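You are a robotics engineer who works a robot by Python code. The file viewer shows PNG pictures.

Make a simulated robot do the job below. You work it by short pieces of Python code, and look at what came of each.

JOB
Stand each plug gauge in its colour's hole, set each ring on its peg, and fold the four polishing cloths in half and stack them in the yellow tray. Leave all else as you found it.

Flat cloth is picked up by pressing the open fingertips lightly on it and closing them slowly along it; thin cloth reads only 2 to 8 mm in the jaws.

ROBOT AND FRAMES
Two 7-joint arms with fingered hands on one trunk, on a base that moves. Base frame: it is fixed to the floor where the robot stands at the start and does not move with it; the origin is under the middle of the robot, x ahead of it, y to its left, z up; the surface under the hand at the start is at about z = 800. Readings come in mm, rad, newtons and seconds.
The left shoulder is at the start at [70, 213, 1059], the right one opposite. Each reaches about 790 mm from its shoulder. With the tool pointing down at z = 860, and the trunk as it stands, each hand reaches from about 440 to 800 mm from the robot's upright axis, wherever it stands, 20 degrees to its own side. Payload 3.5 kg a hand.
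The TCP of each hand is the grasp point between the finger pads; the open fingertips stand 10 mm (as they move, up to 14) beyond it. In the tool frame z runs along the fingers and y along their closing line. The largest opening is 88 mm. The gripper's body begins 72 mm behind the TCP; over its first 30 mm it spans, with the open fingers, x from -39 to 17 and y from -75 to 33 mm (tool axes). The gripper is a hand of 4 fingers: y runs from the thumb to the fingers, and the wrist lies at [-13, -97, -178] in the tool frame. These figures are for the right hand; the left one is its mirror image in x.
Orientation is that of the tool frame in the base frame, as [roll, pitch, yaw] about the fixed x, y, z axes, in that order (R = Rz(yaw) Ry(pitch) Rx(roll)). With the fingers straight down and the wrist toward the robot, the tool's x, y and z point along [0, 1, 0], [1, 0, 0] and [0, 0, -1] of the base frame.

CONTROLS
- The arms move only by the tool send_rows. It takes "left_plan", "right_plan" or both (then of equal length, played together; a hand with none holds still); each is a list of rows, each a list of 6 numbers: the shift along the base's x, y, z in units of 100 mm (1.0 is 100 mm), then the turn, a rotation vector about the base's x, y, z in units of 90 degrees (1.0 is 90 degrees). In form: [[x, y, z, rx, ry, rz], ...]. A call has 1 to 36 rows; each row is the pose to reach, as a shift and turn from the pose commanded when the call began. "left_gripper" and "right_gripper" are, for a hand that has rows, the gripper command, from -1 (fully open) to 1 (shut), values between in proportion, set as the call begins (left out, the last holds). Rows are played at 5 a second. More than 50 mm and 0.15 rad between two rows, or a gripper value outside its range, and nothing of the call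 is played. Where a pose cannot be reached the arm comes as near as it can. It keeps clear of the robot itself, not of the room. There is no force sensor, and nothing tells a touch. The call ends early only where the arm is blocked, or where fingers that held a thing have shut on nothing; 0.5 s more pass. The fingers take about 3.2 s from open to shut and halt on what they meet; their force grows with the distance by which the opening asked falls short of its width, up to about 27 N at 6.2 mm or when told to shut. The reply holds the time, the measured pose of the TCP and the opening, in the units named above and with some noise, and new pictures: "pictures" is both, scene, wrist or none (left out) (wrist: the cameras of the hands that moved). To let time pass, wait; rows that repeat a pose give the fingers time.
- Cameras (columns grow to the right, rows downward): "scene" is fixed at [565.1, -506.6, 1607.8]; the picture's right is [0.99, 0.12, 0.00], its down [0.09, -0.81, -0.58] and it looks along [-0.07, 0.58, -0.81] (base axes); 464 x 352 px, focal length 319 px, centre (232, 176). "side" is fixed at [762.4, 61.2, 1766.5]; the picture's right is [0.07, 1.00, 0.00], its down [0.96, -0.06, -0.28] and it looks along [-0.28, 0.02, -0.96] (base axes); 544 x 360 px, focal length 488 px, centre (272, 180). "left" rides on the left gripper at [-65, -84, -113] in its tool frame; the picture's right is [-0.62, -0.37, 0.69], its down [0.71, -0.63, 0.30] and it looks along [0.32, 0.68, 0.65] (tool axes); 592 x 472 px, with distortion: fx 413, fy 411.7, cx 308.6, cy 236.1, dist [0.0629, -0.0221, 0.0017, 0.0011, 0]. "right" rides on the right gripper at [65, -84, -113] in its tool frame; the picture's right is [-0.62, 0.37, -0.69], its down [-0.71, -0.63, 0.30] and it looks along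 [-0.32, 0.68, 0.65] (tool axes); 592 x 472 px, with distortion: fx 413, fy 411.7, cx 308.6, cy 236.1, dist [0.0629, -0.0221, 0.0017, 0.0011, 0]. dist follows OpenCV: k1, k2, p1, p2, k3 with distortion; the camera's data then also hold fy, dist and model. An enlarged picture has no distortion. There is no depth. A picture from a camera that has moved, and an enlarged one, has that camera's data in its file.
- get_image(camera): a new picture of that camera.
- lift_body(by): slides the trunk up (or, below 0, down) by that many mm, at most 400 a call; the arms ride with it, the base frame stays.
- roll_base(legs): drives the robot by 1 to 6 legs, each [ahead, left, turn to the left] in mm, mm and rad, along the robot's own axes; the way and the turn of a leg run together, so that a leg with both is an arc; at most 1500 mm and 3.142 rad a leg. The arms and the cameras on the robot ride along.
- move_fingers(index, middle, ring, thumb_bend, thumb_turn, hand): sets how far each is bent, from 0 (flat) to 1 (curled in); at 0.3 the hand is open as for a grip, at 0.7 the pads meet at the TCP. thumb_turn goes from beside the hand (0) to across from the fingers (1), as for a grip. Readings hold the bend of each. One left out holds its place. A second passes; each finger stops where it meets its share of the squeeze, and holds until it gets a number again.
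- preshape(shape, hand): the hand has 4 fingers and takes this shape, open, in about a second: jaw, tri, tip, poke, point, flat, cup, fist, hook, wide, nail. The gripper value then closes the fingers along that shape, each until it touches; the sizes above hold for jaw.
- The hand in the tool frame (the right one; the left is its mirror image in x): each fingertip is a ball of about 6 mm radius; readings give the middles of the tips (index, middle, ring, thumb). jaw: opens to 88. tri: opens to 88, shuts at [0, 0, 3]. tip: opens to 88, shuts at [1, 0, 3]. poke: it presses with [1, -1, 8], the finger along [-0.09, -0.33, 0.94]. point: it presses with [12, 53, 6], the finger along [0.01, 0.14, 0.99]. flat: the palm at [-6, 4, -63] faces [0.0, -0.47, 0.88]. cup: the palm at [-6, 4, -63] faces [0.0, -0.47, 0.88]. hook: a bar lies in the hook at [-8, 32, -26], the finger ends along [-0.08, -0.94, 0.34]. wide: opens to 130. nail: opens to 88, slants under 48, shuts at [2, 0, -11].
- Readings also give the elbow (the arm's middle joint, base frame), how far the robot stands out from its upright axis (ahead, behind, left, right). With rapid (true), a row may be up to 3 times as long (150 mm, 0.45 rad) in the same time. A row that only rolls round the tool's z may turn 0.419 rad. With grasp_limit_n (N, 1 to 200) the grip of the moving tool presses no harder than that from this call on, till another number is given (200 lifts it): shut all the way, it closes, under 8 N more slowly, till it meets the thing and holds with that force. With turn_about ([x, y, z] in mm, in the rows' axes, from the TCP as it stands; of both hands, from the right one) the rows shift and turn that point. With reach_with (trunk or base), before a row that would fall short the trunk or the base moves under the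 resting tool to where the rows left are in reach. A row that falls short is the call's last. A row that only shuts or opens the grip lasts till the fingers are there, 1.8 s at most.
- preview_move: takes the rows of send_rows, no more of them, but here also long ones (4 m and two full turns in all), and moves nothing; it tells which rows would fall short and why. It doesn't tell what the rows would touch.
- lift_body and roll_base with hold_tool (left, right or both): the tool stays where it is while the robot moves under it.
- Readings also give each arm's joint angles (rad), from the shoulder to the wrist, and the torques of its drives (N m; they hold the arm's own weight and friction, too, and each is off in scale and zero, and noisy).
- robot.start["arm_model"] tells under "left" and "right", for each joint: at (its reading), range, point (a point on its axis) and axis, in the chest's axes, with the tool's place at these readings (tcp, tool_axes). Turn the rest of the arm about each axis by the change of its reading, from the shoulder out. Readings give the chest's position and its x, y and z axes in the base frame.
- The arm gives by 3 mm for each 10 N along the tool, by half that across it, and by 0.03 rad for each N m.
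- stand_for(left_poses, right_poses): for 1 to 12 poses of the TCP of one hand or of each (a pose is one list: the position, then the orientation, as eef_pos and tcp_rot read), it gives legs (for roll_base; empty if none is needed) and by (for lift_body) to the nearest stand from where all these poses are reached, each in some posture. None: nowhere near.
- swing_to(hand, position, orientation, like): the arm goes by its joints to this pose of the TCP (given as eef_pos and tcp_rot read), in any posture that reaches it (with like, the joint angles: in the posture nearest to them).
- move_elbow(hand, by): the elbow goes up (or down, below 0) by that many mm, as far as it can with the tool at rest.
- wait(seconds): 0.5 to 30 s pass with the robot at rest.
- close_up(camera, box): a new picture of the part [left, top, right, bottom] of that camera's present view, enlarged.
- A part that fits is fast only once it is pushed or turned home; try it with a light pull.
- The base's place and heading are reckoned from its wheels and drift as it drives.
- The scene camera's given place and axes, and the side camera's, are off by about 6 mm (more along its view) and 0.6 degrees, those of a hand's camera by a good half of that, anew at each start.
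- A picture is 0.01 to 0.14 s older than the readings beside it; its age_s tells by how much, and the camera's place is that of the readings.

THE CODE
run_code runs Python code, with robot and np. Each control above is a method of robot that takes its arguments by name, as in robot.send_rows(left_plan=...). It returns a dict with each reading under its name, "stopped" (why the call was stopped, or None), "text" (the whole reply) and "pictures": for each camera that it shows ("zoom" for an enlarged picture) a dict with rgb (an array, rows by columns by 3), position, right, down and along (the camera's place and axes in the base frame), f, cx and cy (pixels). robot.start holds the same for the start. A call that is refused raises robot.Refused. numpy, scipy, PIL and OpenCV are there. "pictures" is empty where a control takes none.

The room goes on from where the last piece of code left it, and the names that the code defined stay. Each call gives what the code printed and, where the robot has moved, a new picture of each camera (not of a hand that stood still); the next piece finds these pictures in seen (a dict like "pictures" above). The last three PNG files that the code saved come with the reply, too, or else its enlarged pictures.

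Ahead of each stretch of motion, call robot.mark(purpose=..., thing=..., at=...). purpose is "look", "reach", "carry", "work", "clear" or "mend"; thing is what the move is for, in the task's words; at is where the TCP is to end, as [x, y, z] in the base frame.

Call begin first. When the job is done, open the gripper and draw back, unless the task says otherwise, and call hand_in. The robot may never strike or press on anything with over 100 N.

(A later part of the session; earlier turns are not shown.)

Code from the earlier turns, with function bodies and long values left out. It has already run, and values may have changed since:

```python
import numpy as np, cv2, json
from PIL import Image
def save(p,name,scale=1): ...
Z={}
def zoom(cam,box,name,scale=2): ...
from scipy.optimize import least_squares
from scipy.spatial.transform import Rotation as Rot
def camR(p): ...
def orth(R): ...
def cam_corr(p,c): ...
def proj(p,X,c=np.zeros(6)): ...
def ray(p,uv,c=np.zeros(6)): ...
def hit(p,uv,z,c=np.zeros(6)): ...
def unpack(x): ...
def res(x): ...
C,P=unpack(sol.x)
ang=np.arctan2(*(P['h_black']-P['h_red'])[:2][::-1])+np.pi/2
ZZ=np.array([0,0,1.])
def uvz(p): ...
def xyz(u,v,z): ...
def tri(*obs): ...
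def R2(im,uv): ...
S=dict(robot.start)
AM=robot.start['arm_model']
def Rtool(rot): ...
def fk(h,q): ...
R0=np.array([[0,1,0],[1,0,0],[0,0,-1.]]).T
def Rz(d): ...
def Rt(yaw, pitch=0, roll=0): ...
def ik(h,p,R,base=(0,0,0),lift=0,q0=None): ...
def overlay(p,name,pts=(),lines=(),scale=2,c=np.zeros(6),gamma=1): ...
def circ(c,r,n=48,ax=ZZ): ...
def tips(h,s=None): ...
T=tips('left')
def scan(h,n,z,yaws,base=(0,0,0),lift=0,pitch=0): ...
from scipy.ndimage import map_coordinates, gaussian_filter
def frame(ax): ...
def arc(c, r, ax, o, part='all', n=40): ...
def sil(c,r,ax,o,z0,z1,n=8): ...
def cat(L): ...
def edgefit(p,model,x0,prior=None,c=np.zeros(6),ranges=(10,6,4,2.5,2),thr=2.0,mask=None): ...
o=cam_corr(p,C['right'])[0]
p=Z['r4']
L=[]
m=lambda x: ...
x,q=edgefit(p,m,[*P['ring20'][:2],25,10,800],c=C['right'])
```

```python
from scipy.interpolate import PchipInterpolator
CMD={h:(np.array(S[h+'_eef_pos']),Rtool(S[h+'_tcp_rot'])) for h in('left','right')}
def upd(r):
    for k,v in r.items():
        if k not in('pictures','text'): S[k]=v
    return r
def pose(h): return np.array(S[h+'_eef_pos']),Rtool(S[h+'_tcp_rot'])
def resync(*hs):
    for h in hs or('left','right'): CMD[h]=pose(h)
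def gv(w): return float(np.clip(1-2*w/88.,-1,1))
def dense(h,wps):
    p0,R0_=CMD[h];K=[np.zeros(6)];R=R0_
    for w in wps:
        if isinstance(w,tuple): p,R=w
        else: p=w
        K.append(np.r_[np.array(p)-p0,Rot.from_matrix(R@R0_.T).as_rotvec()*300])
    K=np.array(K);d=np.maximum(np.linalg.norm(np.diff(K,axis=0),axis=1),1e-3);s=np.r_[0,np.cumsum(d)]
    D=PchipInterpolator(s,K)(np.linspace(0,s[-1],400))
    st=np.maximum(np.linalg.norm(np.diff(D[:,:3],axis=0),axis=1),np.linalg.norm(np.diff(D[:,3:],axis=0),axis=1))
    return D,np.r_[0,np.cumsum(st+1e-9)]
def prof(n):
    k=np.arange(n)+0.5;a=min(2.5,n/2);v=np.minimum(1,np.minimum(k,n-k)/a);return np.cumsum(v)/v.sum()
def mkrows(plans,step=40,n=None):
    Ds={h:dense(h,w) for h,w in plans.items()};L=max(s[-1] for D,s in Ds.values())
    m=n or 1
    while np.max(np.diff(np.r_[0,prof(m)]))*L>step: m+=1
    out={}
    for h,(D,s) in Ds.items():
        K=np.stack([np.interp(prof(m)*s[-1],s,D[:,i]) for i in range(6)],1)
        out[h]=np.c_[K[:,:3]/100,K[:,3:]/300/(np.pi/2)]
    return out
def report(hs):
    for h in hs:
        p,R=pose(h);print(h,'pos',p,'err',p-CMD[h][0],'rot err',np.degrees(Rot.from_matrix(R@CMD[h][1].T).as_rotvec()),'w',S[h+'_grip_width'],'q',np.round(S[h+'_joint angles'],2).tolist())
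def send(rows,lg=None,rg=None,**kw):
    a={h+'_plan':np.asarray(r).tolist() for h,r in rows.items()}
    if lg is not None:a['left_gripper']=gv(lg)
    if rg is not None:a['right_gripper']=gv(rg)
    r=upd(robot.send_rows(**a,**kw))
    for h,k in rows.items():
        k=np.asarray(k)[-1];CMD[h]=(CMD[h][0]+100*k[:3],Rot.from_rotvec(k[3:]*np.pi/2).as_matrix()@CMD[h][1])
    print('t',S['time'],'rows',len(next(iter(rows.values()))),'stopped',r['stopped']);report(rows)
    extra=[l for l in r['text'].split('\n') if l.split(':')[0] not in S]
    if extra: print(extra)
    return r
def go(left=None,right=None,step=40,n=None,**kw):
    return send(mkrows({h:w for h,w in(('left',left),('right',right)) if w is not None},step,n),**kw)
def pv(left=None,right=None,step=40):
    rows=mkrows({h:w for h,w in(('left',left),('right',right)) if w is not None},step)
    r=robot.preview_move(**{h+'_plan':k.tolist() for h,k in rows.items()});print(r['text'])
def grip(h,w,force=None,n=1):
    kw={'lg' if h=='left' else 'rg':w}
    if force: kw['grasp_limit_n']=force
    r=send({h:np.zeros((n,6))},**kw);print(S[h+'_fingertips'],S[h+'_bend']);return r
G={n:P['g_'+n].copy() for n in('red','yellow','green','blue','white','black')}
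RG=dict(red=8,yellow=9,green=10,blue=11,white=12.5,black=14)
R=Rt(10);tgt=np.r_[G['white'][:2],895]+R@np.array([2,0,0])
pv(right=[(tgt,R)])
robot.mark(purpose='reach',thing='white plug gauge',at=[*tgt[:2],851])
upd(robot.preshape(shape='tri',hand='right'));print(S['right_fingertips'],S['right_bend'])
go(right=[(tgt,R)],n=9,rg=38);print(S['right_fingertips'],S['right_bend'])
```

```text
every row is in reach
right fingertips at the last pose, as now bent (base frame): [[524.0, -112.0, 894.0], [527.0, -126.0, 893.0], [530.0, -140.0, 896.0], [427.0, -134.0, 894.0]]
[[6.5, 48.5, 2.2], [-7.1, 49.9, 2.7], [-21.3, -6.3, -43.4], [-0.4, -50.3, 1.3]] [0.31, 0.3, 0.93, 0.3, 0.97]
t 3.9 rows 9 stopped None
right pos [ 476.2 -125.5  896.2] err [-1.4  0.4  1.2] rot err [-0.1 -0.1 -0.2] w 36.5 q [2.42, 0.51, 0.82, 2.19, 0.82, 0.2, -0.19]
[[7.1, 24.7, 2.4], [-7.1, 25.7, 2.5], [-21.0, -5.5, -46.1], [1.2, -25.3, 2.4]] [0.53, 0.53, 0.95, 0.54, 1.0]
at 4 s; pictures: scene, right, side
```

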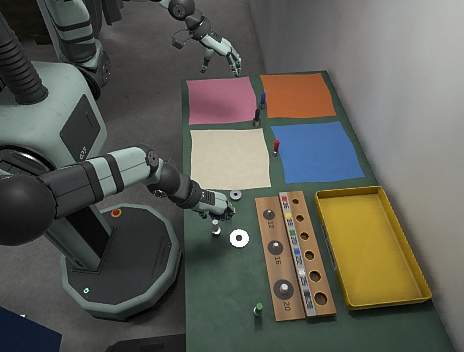

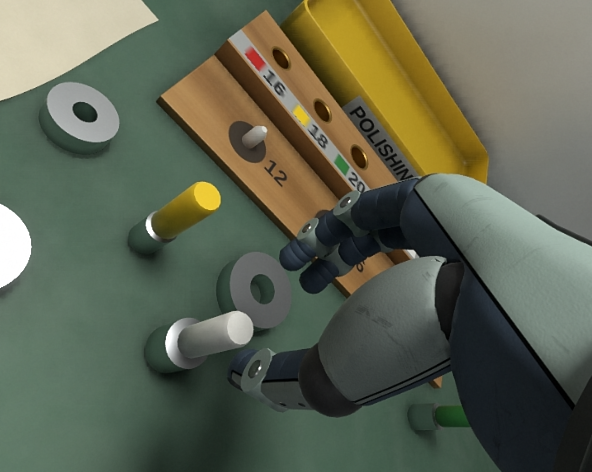

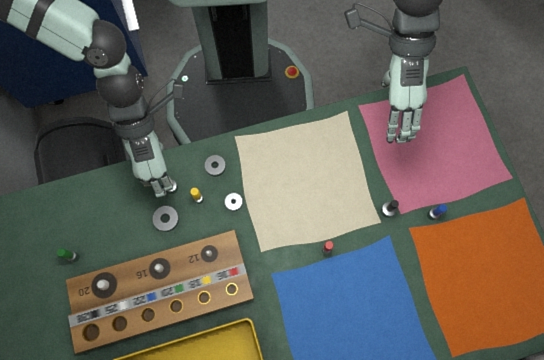

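```python
def zoom_at(cam,pts,name,pad=25,c=np.zeros(6),p=None):
    p=p or robot.get_image(camera=cam)['pictures'][cam]
    uv=proj(p,np.array(pts),c);H,W=p['rgb'].shape[:2]
    lo=np.maximum(uv.min(0)-pad,0);hi=np.minimum(uv.max(0)+pad,[W,H])
    r=robot.close_up(camera=cam,box=[int(lo[0]),int(lo[1]),int(hi[0]),int(hi[1])]);q=r['pictures']['zoom'];Z[name]=q;return q
def gmodel(r,o,top=True,hand=(30,62),bottom=True):
    def m(x):
        b=x[:3];ax=np.array([x[3],x[4],1.]);ax/=np.linalg.norm(ax)
        L=[sil(b,7.95,ax,o,*hand,n=10),arc(b+ax*22.9,r,ax,o,'wide' if r>9.5 else 'near',48)]
        if bottom: L+=[sil(b,r,ax,o,3,20),arc(b+ax*0.85,r,ax,o,'near',48)]
        if top: L.append(arc(b+ax*67,6.95,ax,o))
        return cat(L)
    return m
def mm(p,X,Rt_=None):
    pos,R=Rt_; return R.T@(X-pos)
p=zoom_at('right',[np.r_[G['white'][:2],800],G['white'],*tips('right')[[0,1,3]]],'a',40)
o=p['position']
m=gmodel(12.5,o)
overlay(p,'a0',lines=[m(np.r_[G['white'][:2],800,0,0])[0]],c=C['right'],gamma=0.7)
x,q=edgefit(p,m,np.r_[np.r_[G['white'][:2],800]-C['right'][:3],0,0],prior=[10,10,10,.02,.02],ranges=(14,8,5,3,2));print(x.round(3).tolist(),q)
T=tips('right')[[0,1,3]]
overlay(p,'a',T,lines=[m(x)[0]]+[circ(t,6,40,t-o) for t in T],gamma=0.7)
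print('gauge base in tool',mm(p,x[:3],pose('right')))
```

```text
[480.843, -129.196, 790.996, -0.001, 0.005] (131, 136, 0.22)
gauge base in tool [ -4.2   3.8 105.2]
at 4 s; pictures: a0.png, a.png
```

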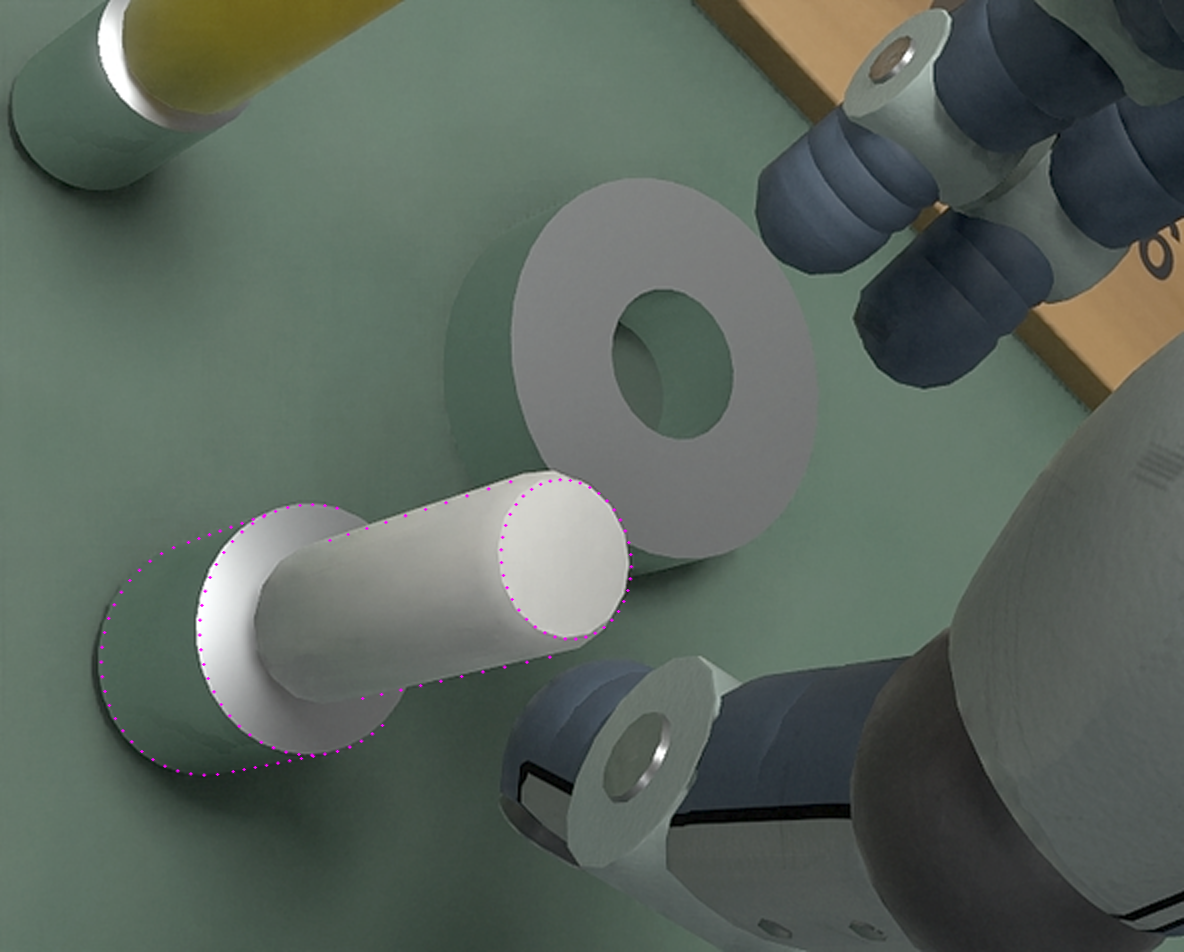

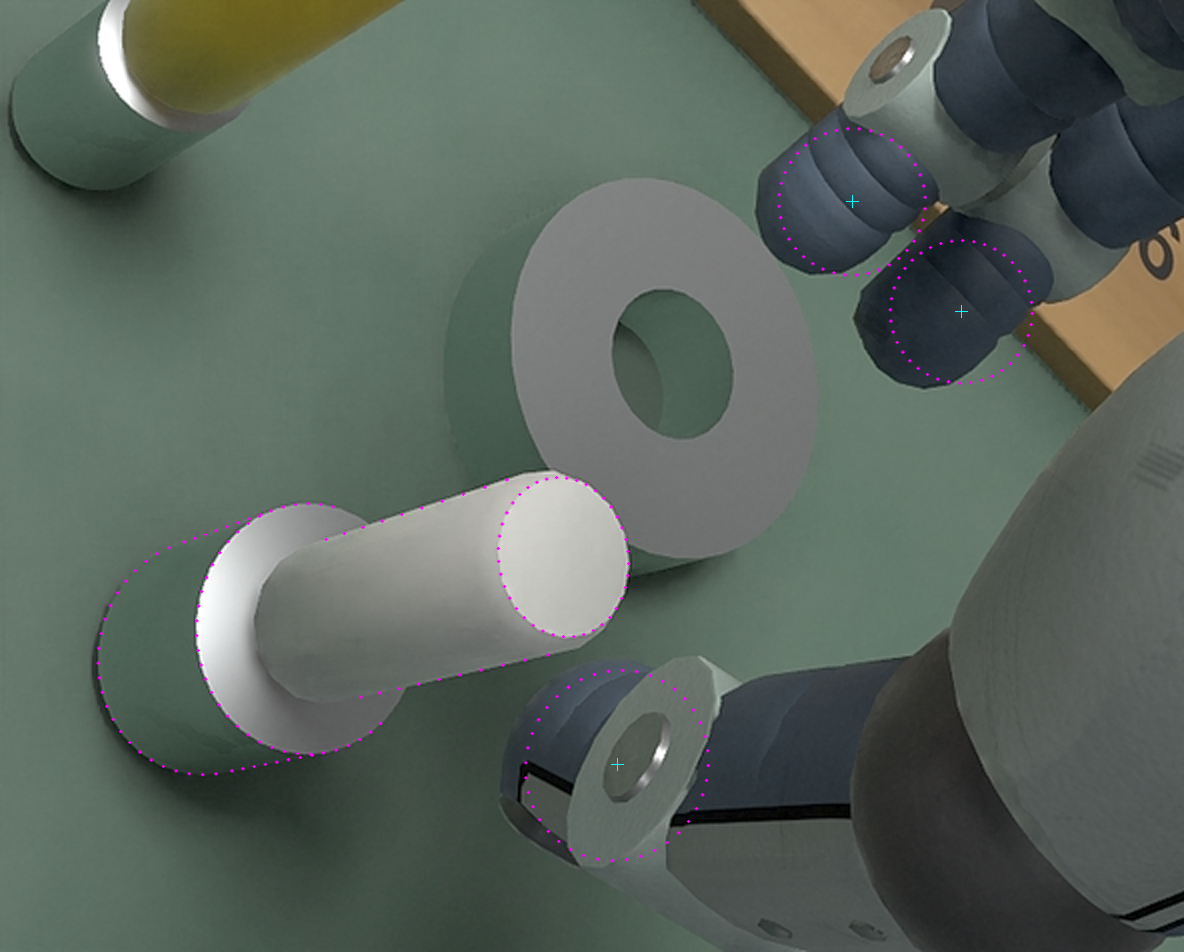

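```python
MC={'right':(np.array([0.5,-2.7,-5.1]),R0.T@C['right'][3:])}
def cc(h):
    R=pose(h)[1];return np.r_[R@MC[h][0],R@MC[h][1]]
c=cc('right');o=p['position']+c[:3]
m=gmodel(12.5,o);x,q=edgefit(p,m,np.r_[G['white'][:2],796,0,0],prior=[10,10,10,.02,.02],c=c,ranges=(14,8,5,3,2));print(x.round(3).tolist(),q)
def rel(h,target):  # commanded point that brings the read TCP to target
    return CMD[h][0]+np.array(target)-pose(h)[0]
tgt=x[:3]+np.r_[x[3],x[4],1]*52
go(right=[rel('right',tgt)],step=20)
p=zoom_at('right',[x[:3],x[:3]+ZZ*67,*tips('right')[[0,1,3]]],'a',30)
c=cc('right');o=p['position']+c[:3];T=tips('right')[[0,1,3]]
m=gmodel(12.5,o,top=False,hand=(28,42));x2,q=edgefit(p,m,x,prior=[10,10,10,.02,.02],c=c);print(x2.round(3).tolist(),q,mm(p,x2[:3]+np.r_[x2[3:],1]*50,pose('right')))
overlay(p,'a',T,lines=[m(x2)[0]]+[circ(t,6,40,t-o) for t in T],gamma=0.7,c=c)
```

```text
[477.551, -128.104, 795.595, 0.002, 0.001] (131, 136, 0.22)
t 5.0 rows 4 stopped None
right pos [ 478.1 -128.5  846.8] err [-1.  -0.1  0.4] rot err [-0.1 -0.  -0.1] w 36.7 q [2.28, 0.5, 0.78, 2.18, 0.77, 0.35, -0.22]
[477.486, -128.084, 795.361, 0.003, 0.002] (91, 96, 0.23) [ 0.6 -0.4  1.4]
at 5 s; pictures: scene, right, side, a.png
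```

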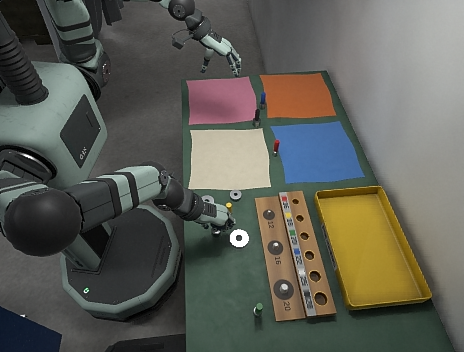

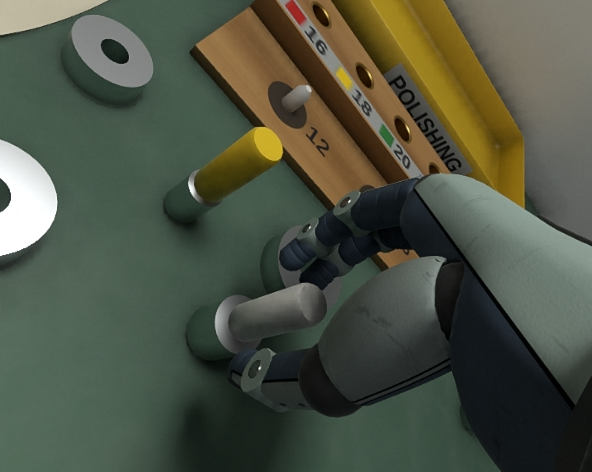

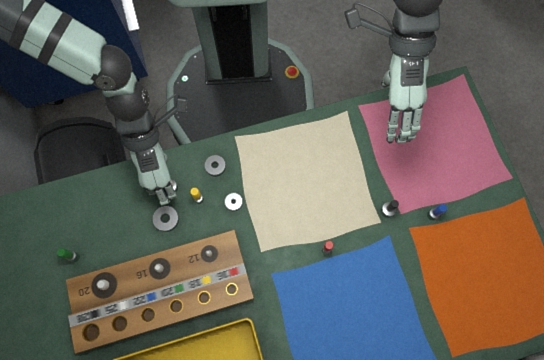

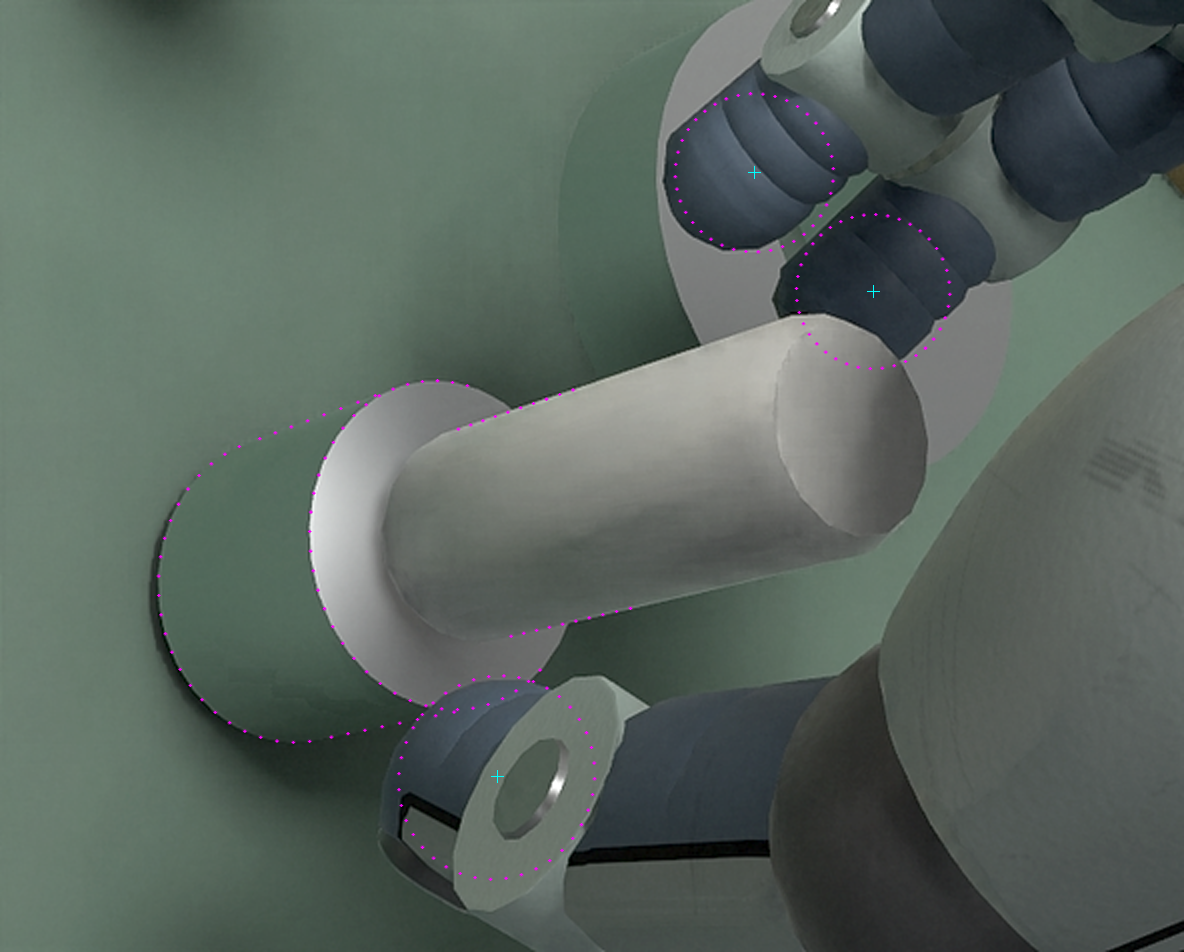

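```python
grip('right',0,force=7.5)
def measure_gauge(h,n,x0,name='a',extra=(),rng=(14,8,5,3,2),pr=(6,6,6,.1,.1),top=True):
    c=cc(h);p=zoom_at(h,[x0[:3],x0[:3]+ZZ*67,*extra],name,45,c=c);o=p['position']+c[:3]
    m=gmodel(RG[n],o,top=top,hand=(26,62));x,q=edgefit(p,m,x0,prior=pr,c=c,ranges=rng)
    pos,R=pose(h);ax=np.r_[x[3:],1];ax/=np.linalg.norm(ax)
    print(n,'base',x[:3],'tilt deg',np.degrees(x[3:]),q,'| in tool',R.T@(x[:3]-pos),'axis',np.degrees(R.T@ax)[:2])
    overlay(p,name,lines=[m(x)[0]],gamma=0.7,c=c)
    return x,p,m
x3,p,m=measure_gauge('right','white',x2)
```

```text
t 7.1 rows 1 stopped None
right pos [ 478.1 -128.5  847.1] err [-1.  -0.1  0.7] rot err [-0.1 -0.  -0.1] w 6.6 q [2.28, 0.5, 0.78, 2.18, 0.77, 0.35, -0.22]
[[7.2, 11.5, 4.1], [-6.4, 10.1, 3.2], [-21.4, -6.2, -50.0], [-0.2, -10.1, 3.1]] [0.63, 0.66, 0.98, 0.68, 1.0]
white base [ 478.7 -128.2  795.7] tilt deg [ 1.1 -0.2] (69, 136, 0.54) | in tool [ 0.3  0.6 51.4] axis [-0.5  1.1]
at 7 s; pictures: scene, right, side, a.png
```

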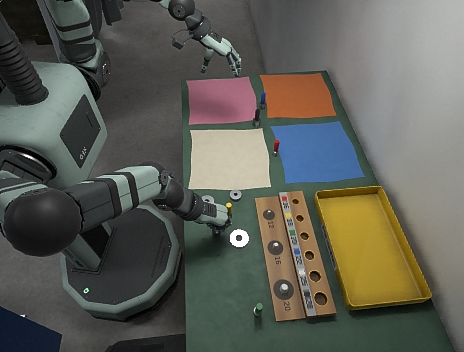

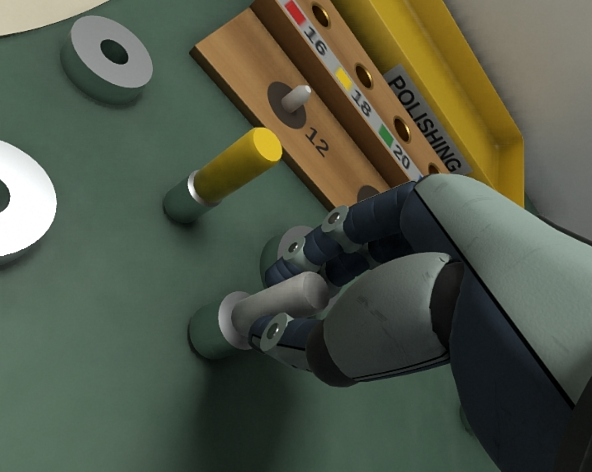

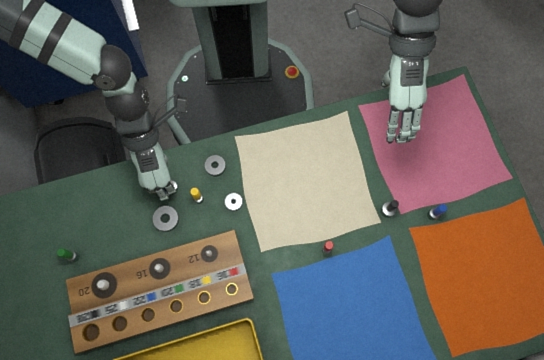

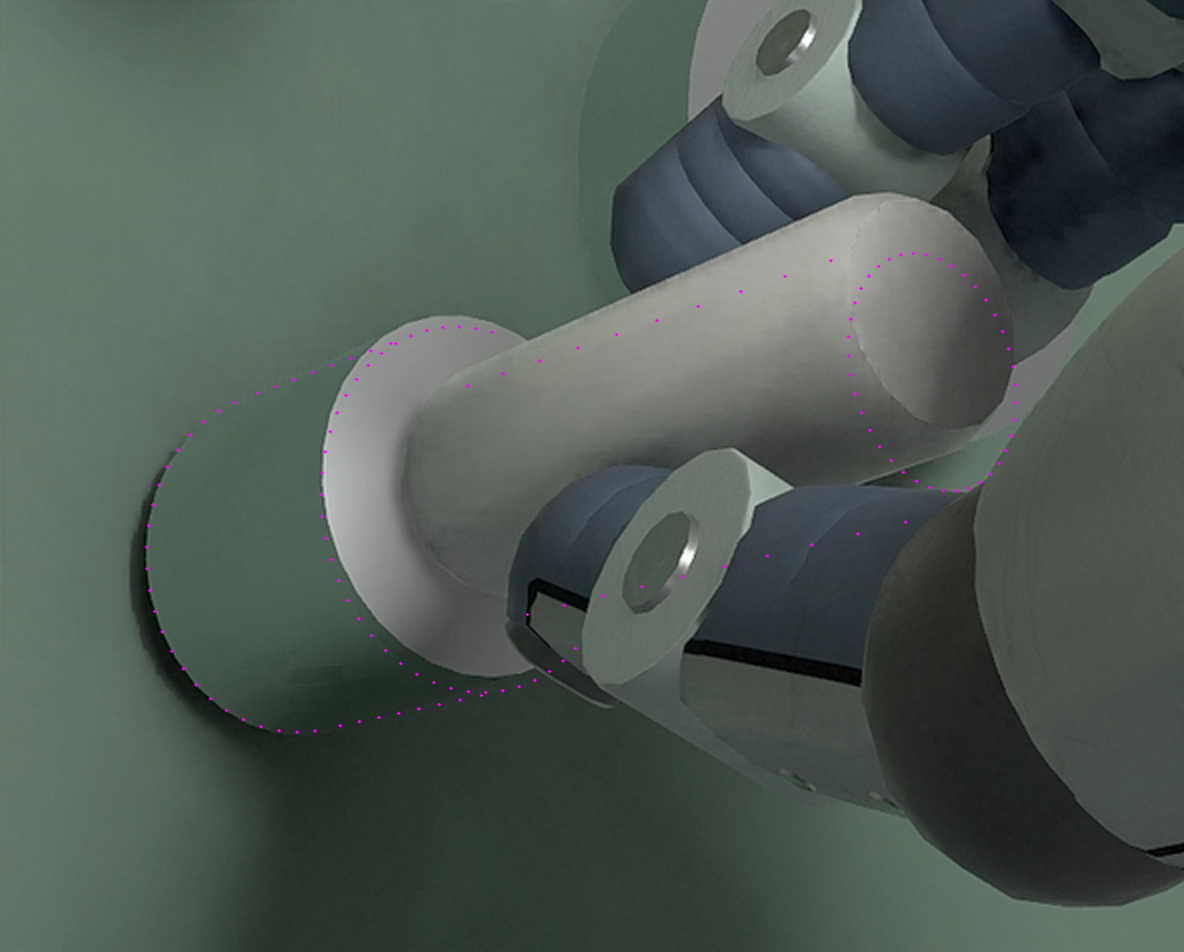

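```python
def escore(p,m,x,c):
    if 'g' not in p:
        im=(np.asarray(p['rgb'])/255.)**0.7*255;p['g']=np.stack([gaussian_filter(im[...,k],0.8) for k in range(3)],-1)
    im=p['g'];X,T=m(x);uv=proj(p,X,c);tn=proj(p,X+0.1*T,c)-uv;tn/=np.linalg.norm(tn,axis=1)[:,None];nr=np.c_[-tn[:,1],tn[:,0]]
    f=lambda q:np.stack([map_coordinates(im[...,ch],[q[:,1]-.5,q[:,0]-.5],order=1,mode='nearest') for ch in range(3)],-1)
    return np.mean(np.minimum(np.linalg.norm(f(uv+nr)-f(uv-nr),axis=1),14))
def fit_gauge(p,c,n,x0,spread=(-.08,0,.08),pivot=15,top=True):
    o=p['position']+c[:3];m=gmodel(RG[n],o,top=top,hand=(26,62));best=None
    for a in spread:
        for b in spread:
            xs=np.array(x0,float)+np.r_[-a*pivot,-b*pivot,0,a,b]
            x,q=edgefit(p,m,xs,prior=(6,6,4,.1,.1),c=c,ranges=(24,16,10,6,3,2));s=escore(p,m,x,c)
            if best is None or s>best[0]:best=(s,x,q)
    return best,m
def measure_gauge(h,n,x0,name='a',extra=(),**kw):
    c=cc(h);p=zoom_at(h,[x0[:3],x0[:3]+ZZ*67,*extra],name,45,c=c)
    (s,x,q),m=fit_gauge(p,c,n,x0,**kw)
    pos,R=pose(h);ax=np.r_[x[3:],1];ax/=np.linalg.norm(ax)
    print(n,'base',x[:3],'tilt deg',np.degrees(x[3:]),q,'score %.1f'%s,'| in tool',R.T@(x[:3]-pos),'axis',np.degrees(R.T@ax)[:2])
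    overlay(p,name,lines=[m(x)[0]],gamma=0.7,c=c)
    return x,p,m
x3,p,m=measure_gauge('right','white',x2)
```

```text
white base [ 478.2 -128.4  796.1] tilt deg [3.6 2. ] (123, 136, 0.24) score 10.9 | in tool [ 0.2  0.1 51. ] axis [1.3 3.9]
at 7 s; pictures: a.png
```

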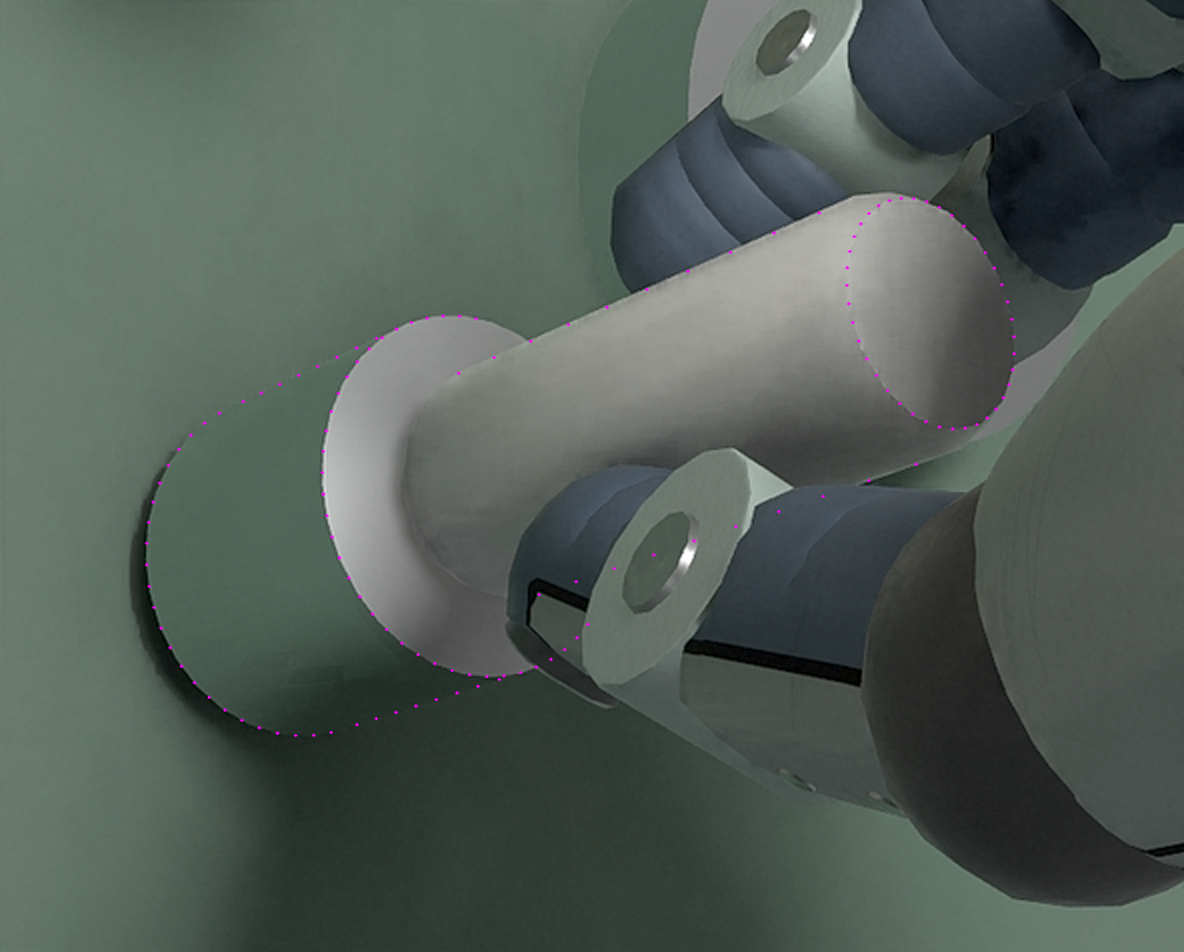

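```python
HOLD={}
def hold_from(h,x):
    pos,R=pose(h);ax=np.r_[x[3:],1];ax/=np.linalg.norm(ax);HOLD[h]=(R.T@(x[:3]-pos),R.T@ax)
def held_x(h):
    pos,R=pose(h);b,a=HOLD[h];a=R@a;return np.r_[pos+R@b,a[:2]/a[2]]
def upright(h,R):
    a=R@HOLD[h][1];k=np.cross(a,ZZ);s=np.linalg.norm(k)
    return Rot.from_rotvec(k/max(s,1e-9)*np.arcsin(s)).as_matrix()@R
def place_pose(h,base,yaw):
    R=upright(h,Rt(yaw));return np.array(base)-R@HOLD[h][0],R
H={n:np.r_[P['h_'+n][:2],825.1] for n in RG}
hold_from('right',x3)
tp,R=place_pose('right',H['white']+[0,0,-4+13],5)
p0=CMD['right'][0]
W=[p0+[3,-1,30],(p0+[60,-22,62],CMD['right'][1]),(tp+[-35,12,22],R),(tp,R)]
pv(right=W)
robot.mark(purpose='carry',thing='white plug gauge',at=(tp-[0,0,31]).tolist())
go(right=W,step=36)
def hmodel(ns,o,Hs):
    def m(x):
        L=[]
        for n in ns:
            c_=Hs[n]+x[:3];L+=[arc(c_,RG[n]+3.0,ZZ,o,n=48),arc(c_,RG[n]+1.55,ZZ,o,'far')]
        return cat(L)
    return m
def measure_hole(h,n,off=(0,0,-4),name='b',Hs=None):
    Hs=Hs or H;c=cc(h);order=list(RG);i=order.index(n);ns=order[max(i-1,0):i+2]
    xg=held_x(h);p=zoom_at(h,[Hs[k]+off for k in ns]+[xg[:3]],name,40,c=c);o=p['position']+c[:3]
    ax=np.r_[xg[3:],1];hull=[cv2.convexHull(proj(p,np.vstack([circ(xg[:3]+ax*z,r+1) for z in zz]),c).astype(np.float32)) for r,zz in((RG[n],(0,23)),(8,(23,67)))]
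    mask=lambda X,uv:np.array([all(cv2.pointPolygonTest(k,(float(a),float(b)),False)<0 for k in hull) for a,b in uv])
    m=hmodel(ns,o,Hs);best=None
    for d in [(a,b,0) for a in(-3,0,3) for b in(-3,0,3)]:
        x,q=edgefit(p,m,np.array(off,float)+d,prior=(8,8,5),c=c,ranges=(10,6,4,3,2),mask=mask);s=escore(p,m,x,c)
        if best is None or s>best[0]:best=(s,x,q)
    s,x,q=best;print('hole off',x,q,'score %.1f'%s,'hole',Hs[n]+x,'gauge-hole',xg[:3]-Hs[n]-x)
    overlay(p,name,lines=[m(x)[0]],gamma=0.7,c=c);return Hs[n]+x
x4,p,m=measure_gauge('right','white',held_x('right'),spread=(-.04,0,.04),pivot=50);hold_from('right',x4)
hp=measure_hole('right','white')
```

```text
every row is in reach
right fingertips at the last pose, as now bent (base frame): [[745.0, -217.0, 883.0], [745.0, -231.0, 883.0], [726.0, -248.0, 935.0], [724.0, -226.0, 882.0]]
t 9.9 rows 12 stopped None
right pos [ 734.4 -225.   885.2] err [-0.5  0.   0.2] rot err [ 0.1 -0.1  0.1] w 6.9 q [1.92, 0.29, 0.69, 0.83, 0.5, -0.33, -0.74]
white base [ 739.7 -223.   834.4] tilt deg [-1.3 -0.3] (125, 136, 0.23) score 12.1 | in tool [ 0.3  1.9 51.1] axis [1.1 2.7]
hole off [ 1.7 -0.  -8.3] (134, 204, 0.49) score 9.0 hole [ 740.  -223.5  816.8] gauge-hole [-0.3  0.4 17.6]
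at 10 s; pictures: scene, right, side, a.png, b.png
```

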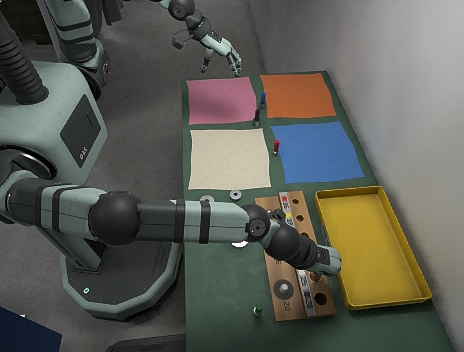

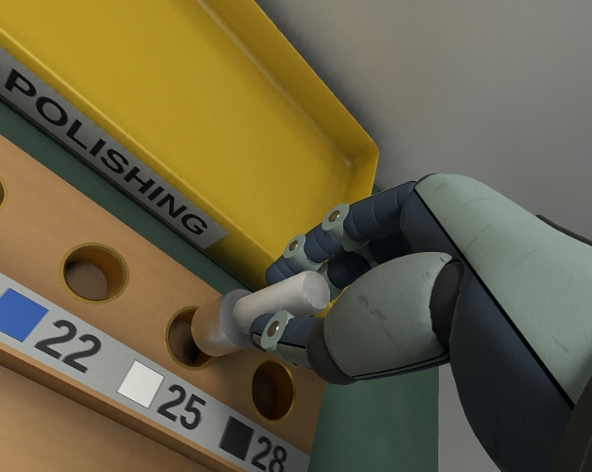

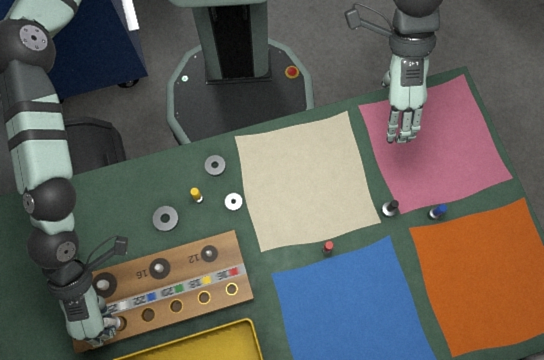

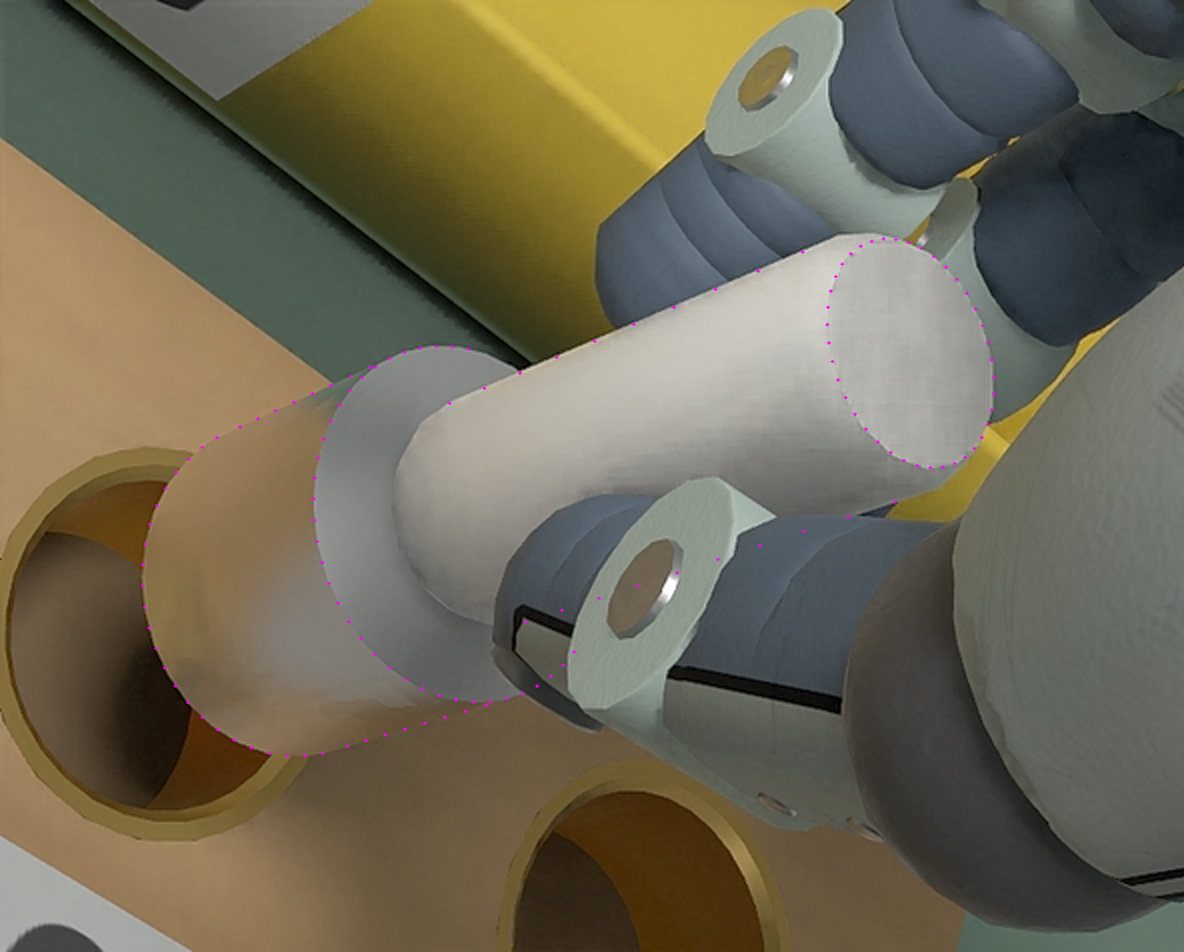

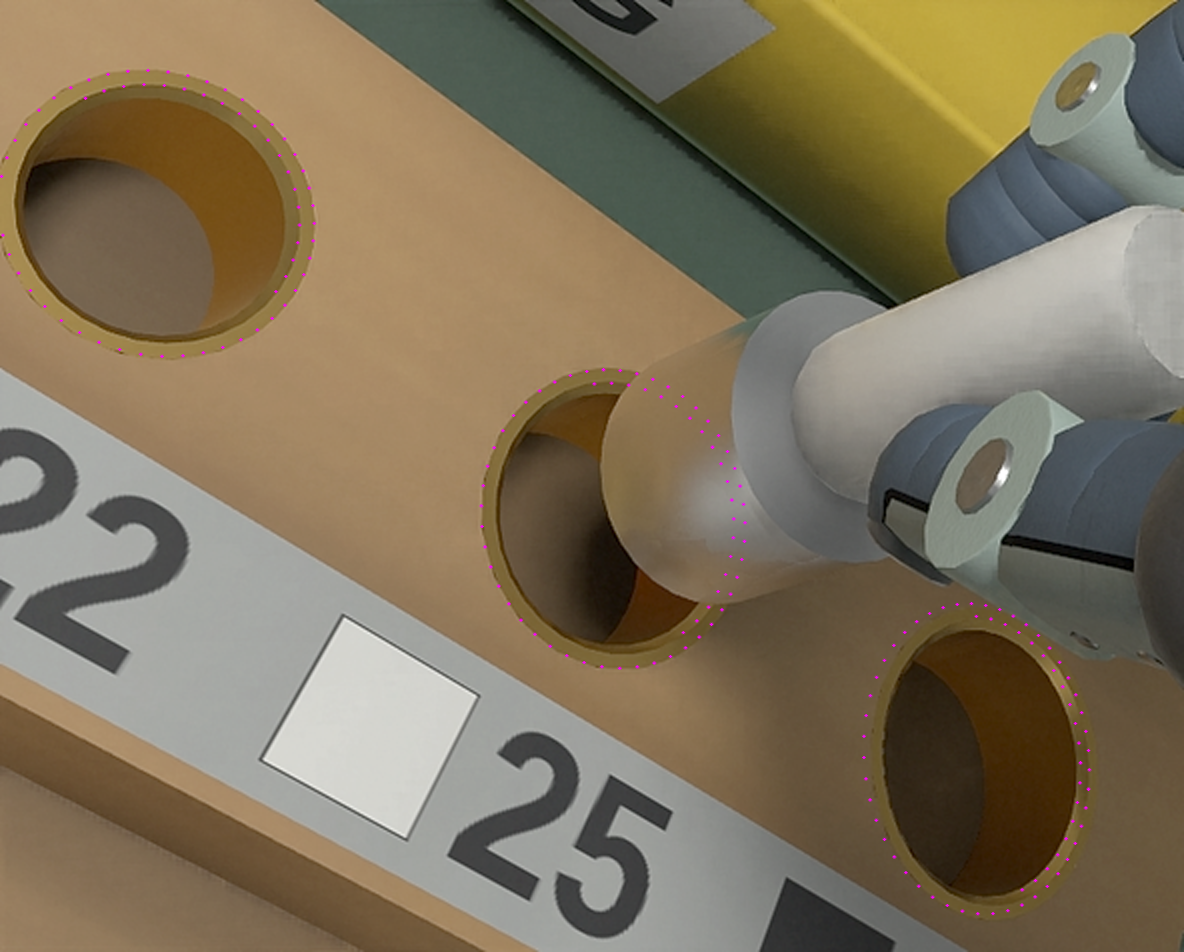

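```python
order=list(RG)
def hmodel(ns,o,n0):
    def m(x):
        L=[];d=-np.array([-np.sin(x[3]),np.cos(x[3]),x[5]])
        for n in ns:
            c_=x[:3]+d*x[4]*(order.index(n)-order.index(n0));L+=[arc(c_,RG[n]+3.0,ZZ,o,n=48),arc(c_,RG[n]+1.55,ZZ,o,'far')]
        return cat(L)
    return m
def measure_hole(h,n,off=(0,0,-6),name='b',sp=(54,1.0),also=()):
    c=cc(h);i=order.index(n);ns=[k for k in order[max(i-1,0):i+2]]
    xg=held_x(h);p=zoom_at(h,[H[k]+off for k in ns]+[xg[:3]],name,45,c=c);o=p['position']+c[:3]
    gs=[(n,xg)]+[(k,np.r_[H[k]+off-[0,0,18],0,0]) for k in also]
    hull=[cv2.convexHull(proj(p,np.vstack([circ(g[:3]+np.r_[g[3:],1]*z,r+1) for z in zz]),c).astype(np.float32)) for k,g in gs for r,zz in((RG[k],(0 if k==n else 19,23)),(8,(23,67)))]
    mask=lambda X,uv:np.array([all(cv2.pointPolygonTest(k,(float(a),float(b)),False)<0 for k in hull) for a,b in uv])
    m=hmodel(ns,o,n);best=None
    for d in [(a,b,0) for a in(-3,0,3) for b in(-3,0,3)]:
        x,q=edgefit(p,m,np.r_[H[n]+off+d,ang,sp[0],0],prior=(8,8,6,.03,sp[1],.01),c=c,ranges=(10,6,4,3,2,2),mask=mask);s=escore(p,m,x,c)
        if best is None or s>best[0]:best=(s,x,q)
    s,x,q=best;print('hole',x[:3],'off',x[:3]-H[n],'ang %.2f sp %.2f slope %.2f'%(np.degrees(x[3]),x[4],np.degrees(x[5])),q,'score %.1f'%s,'gauge-hole',xg[:3]-x[:3])
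    overlay(p,name,lines=[m(x)[0]],gamma=0.7,c=c);return x[:3]
hp=measure_hole('right','white')
```

```text
hole [ 745.3 -225.4  809.1] off [  7.1  -2.  -16. ] ang 12.58 sp 56.08 slope -0.92 (131, 204, 0.5) score 9.0 gauge-hole [-5.6  2.4 25.3]
at 10 s; pictures: b.png
```

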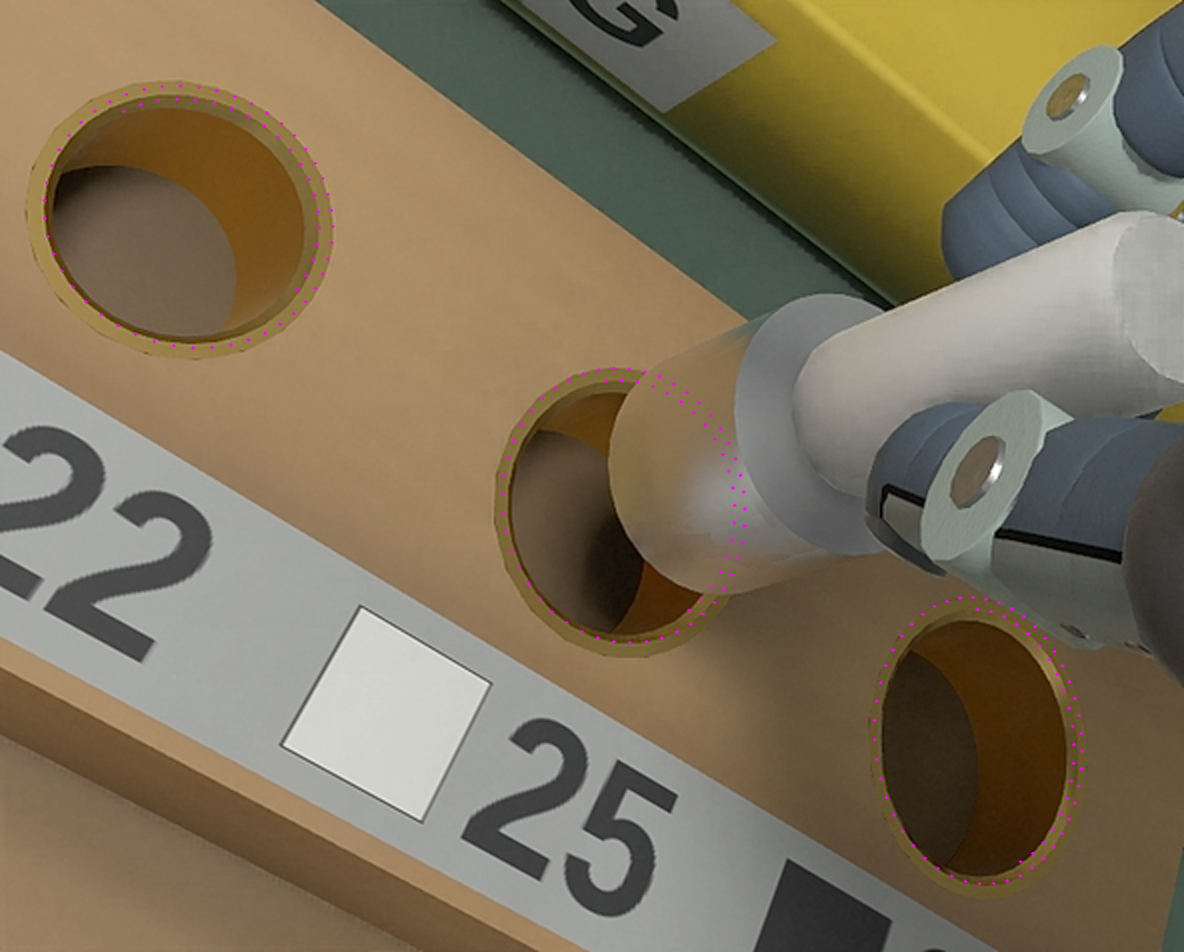

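```python
def brass(p):
    im=np.stack([gaussian_filter(np.asarray(p['rgb'],float)[...,k],0.6) for k in range(3)],-1)
    b=(im[...,1]-im[...,2])/(im.sum(-1)+1);return b
p=Z['b'];b=brass(p)
print(b[200,200],b[42,90],b[113,16],b[255,249],b[300,230],b[446,490],b[440,530],b[350,436])
save(np.clip(b*700,0,255),'bb.png',2)
```

```text
0.11451392428689523 0.19233612987975893 0.19610152573607925 0.20762762380666044 0.1165177669464229 0.22619850769578717 0.12344653380336623 0.1841957819112596
at 10 s; pictures: bb.png
```

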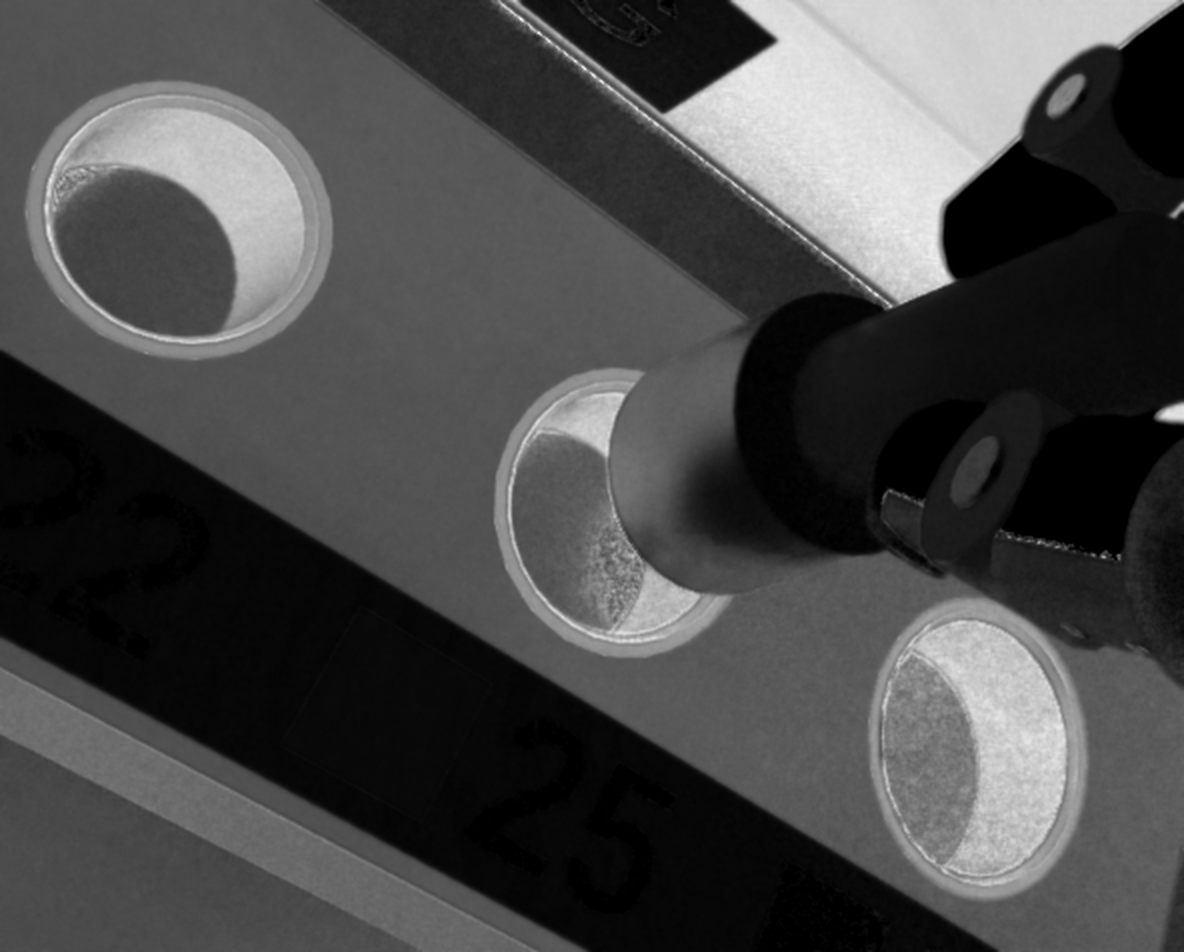

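```python
def rim_pts(p,b,c,cen,r,mask,rg=3.5,n=72):
    out=[];Hh,W=b.shape
    for t in np.linspace(0,2*np.pi,n,endpoint=False):
        d=np.array([np.cos(t),np.sin(t),0]);s=np.linspace(r+rg,r-rg,71);X=cen+np.outer(s,d);uv=proj(p,X,c)
        if (uv<2).any() or (uv[:,0]>W-2).any() or (uv[:,1]>Hh-2).any() or not mask(None,uv[[0,20,35,45]]).all(): continue
        v=map_coordinates(b,[uv[:,1]-.5,uv[:,0]-.5],order=1);w=np.median(v[:8])
        if not 0.05<w<0.17: continue
        k=np.nonzero(v>w+0.035)[0]
        if len(k) and k[0]>5:
            k=k[0];f=(w+0.035-v[k-1])/(v[k]-v[k-1]);out.append(uv[k-1]+f*(uv[k]-uv[k-1]))
    return np.array(out).reshape(-1,2)
def rim_res(p,c,uv,cen,r):
    o,R=cam_corr(p,c);d=np.c_[(uv[:,0]-p['cx'])/p['f'],(uv[:,1]-p['cy'])/p['f'],np.ones(len(uv))]@R.T
    X=o+d*((cen[2]-o[2])/d[:,2])[:,None];return np.linalg.norm((X-cen)[:,:2],axis=1)-r
def measure_hole(h,n,off=(0,0,-6),name='b',also=(),p=None):
    c=cc(h);i=order.index(n);ns=[k for k in order[max(i-1,0):i+2]];off=np.array(off,float)
    xg=held_x(h);p=p or zoom_at(h,[H[k]+off for k in ns]+[xg[:3]],name,45,c=c);b=brass(p)
    gs=[(n,xg)]+[(k,np.r_[H[k]+off-[0,0,18],0,0]) for k in also]
    hull=[cv2.convexHull(proj(p,np.vstack([circ(g[:3]+np.r_[g[3:],1]*z,r+0.7) for z in zz]),c).astype(np.float32)) for k,g in gs for r,zz in((RG[k],(0 if k==n else 19,23)),(8,(23,67)))]
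    mask=lambda X,uv:np.array([all(cv2.pointPolygonTest(k,(float(a),float(b_)),False)<0 for k in hull) for a,b_ in uv])
    cen=lambda x,k:x[:3]-np.array([-np.sin(x[3]),np.cos(x[3]),x[5]])*x[4]*(order.index(k)-i)
    x0=np.r_[H[n]+off,ang,SP,0];x=x0.copy()
    for rg in(7,4,3,2.5):
        E={k:rim_pts(p,b,c,cen(x,k),RG[k]+RO,mask,rg) for k in ns}
        f=lambda y:np.r_[np.concatenate([rim_res(p,c,E[k],cen(y,k),RG[k]+RO) for k in ns])/(rg/25),(y-x0)/np.array([8,8,8,.03,SPS,.006])]
        x=least_squares(f,x,loss='cauchy',x_scale='jac').x
    for k in ns:
        if len(E[k])>10:
            y=least_squares(lambda y:rim_res(p,c,E[k],y,RG[k]+RO)/0.1,cen(x,k),loss='cauchy').x
            r=rim_res(p,c,E[k],cen(x,k),RG[k]+RO);print('  ',k,len(r),'res med %.2f mad %.2f'%(np.median(r),np.median(abs(r))),'alone',y-H[k])
    print('hole',x[:3],'off',x[:3]-H[n],'ang %.2f sp %.2f slope %.2f'%(np.degrees(x[3]),x[4],np.degrees(x[5])),'gauge-hole',xg[:3]-x[:3])
    overlay(p,name,lines=[circ(cen(x,k),RG[k]+RO) for k in ns],gamma=0.7,c=c);return x[:3]
SP,SPS,RO=54,0.5,3.0
hp=measure_hole('right','white',p=Z['b'])
```

```text
blue 65 res med -0.02 mad 0.03 alone [ 0.6 -0.  -6.4]
   white 47 res med -0.05 mad 0.06 alone [ 0.7  0.4 -6.2]
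   black 72 res med 0.06 mad 0.06 alone [ 0.2  0.5 -5.3]
hole [ 738.9 -222.9  819. ] off [ 0.6  0.5 -6.1] ang 12.95 sp 53.86 slope -0.12 gauge-hole [ 0.9 -0.1 15.4]
at 10 s; pictures: b.png
```

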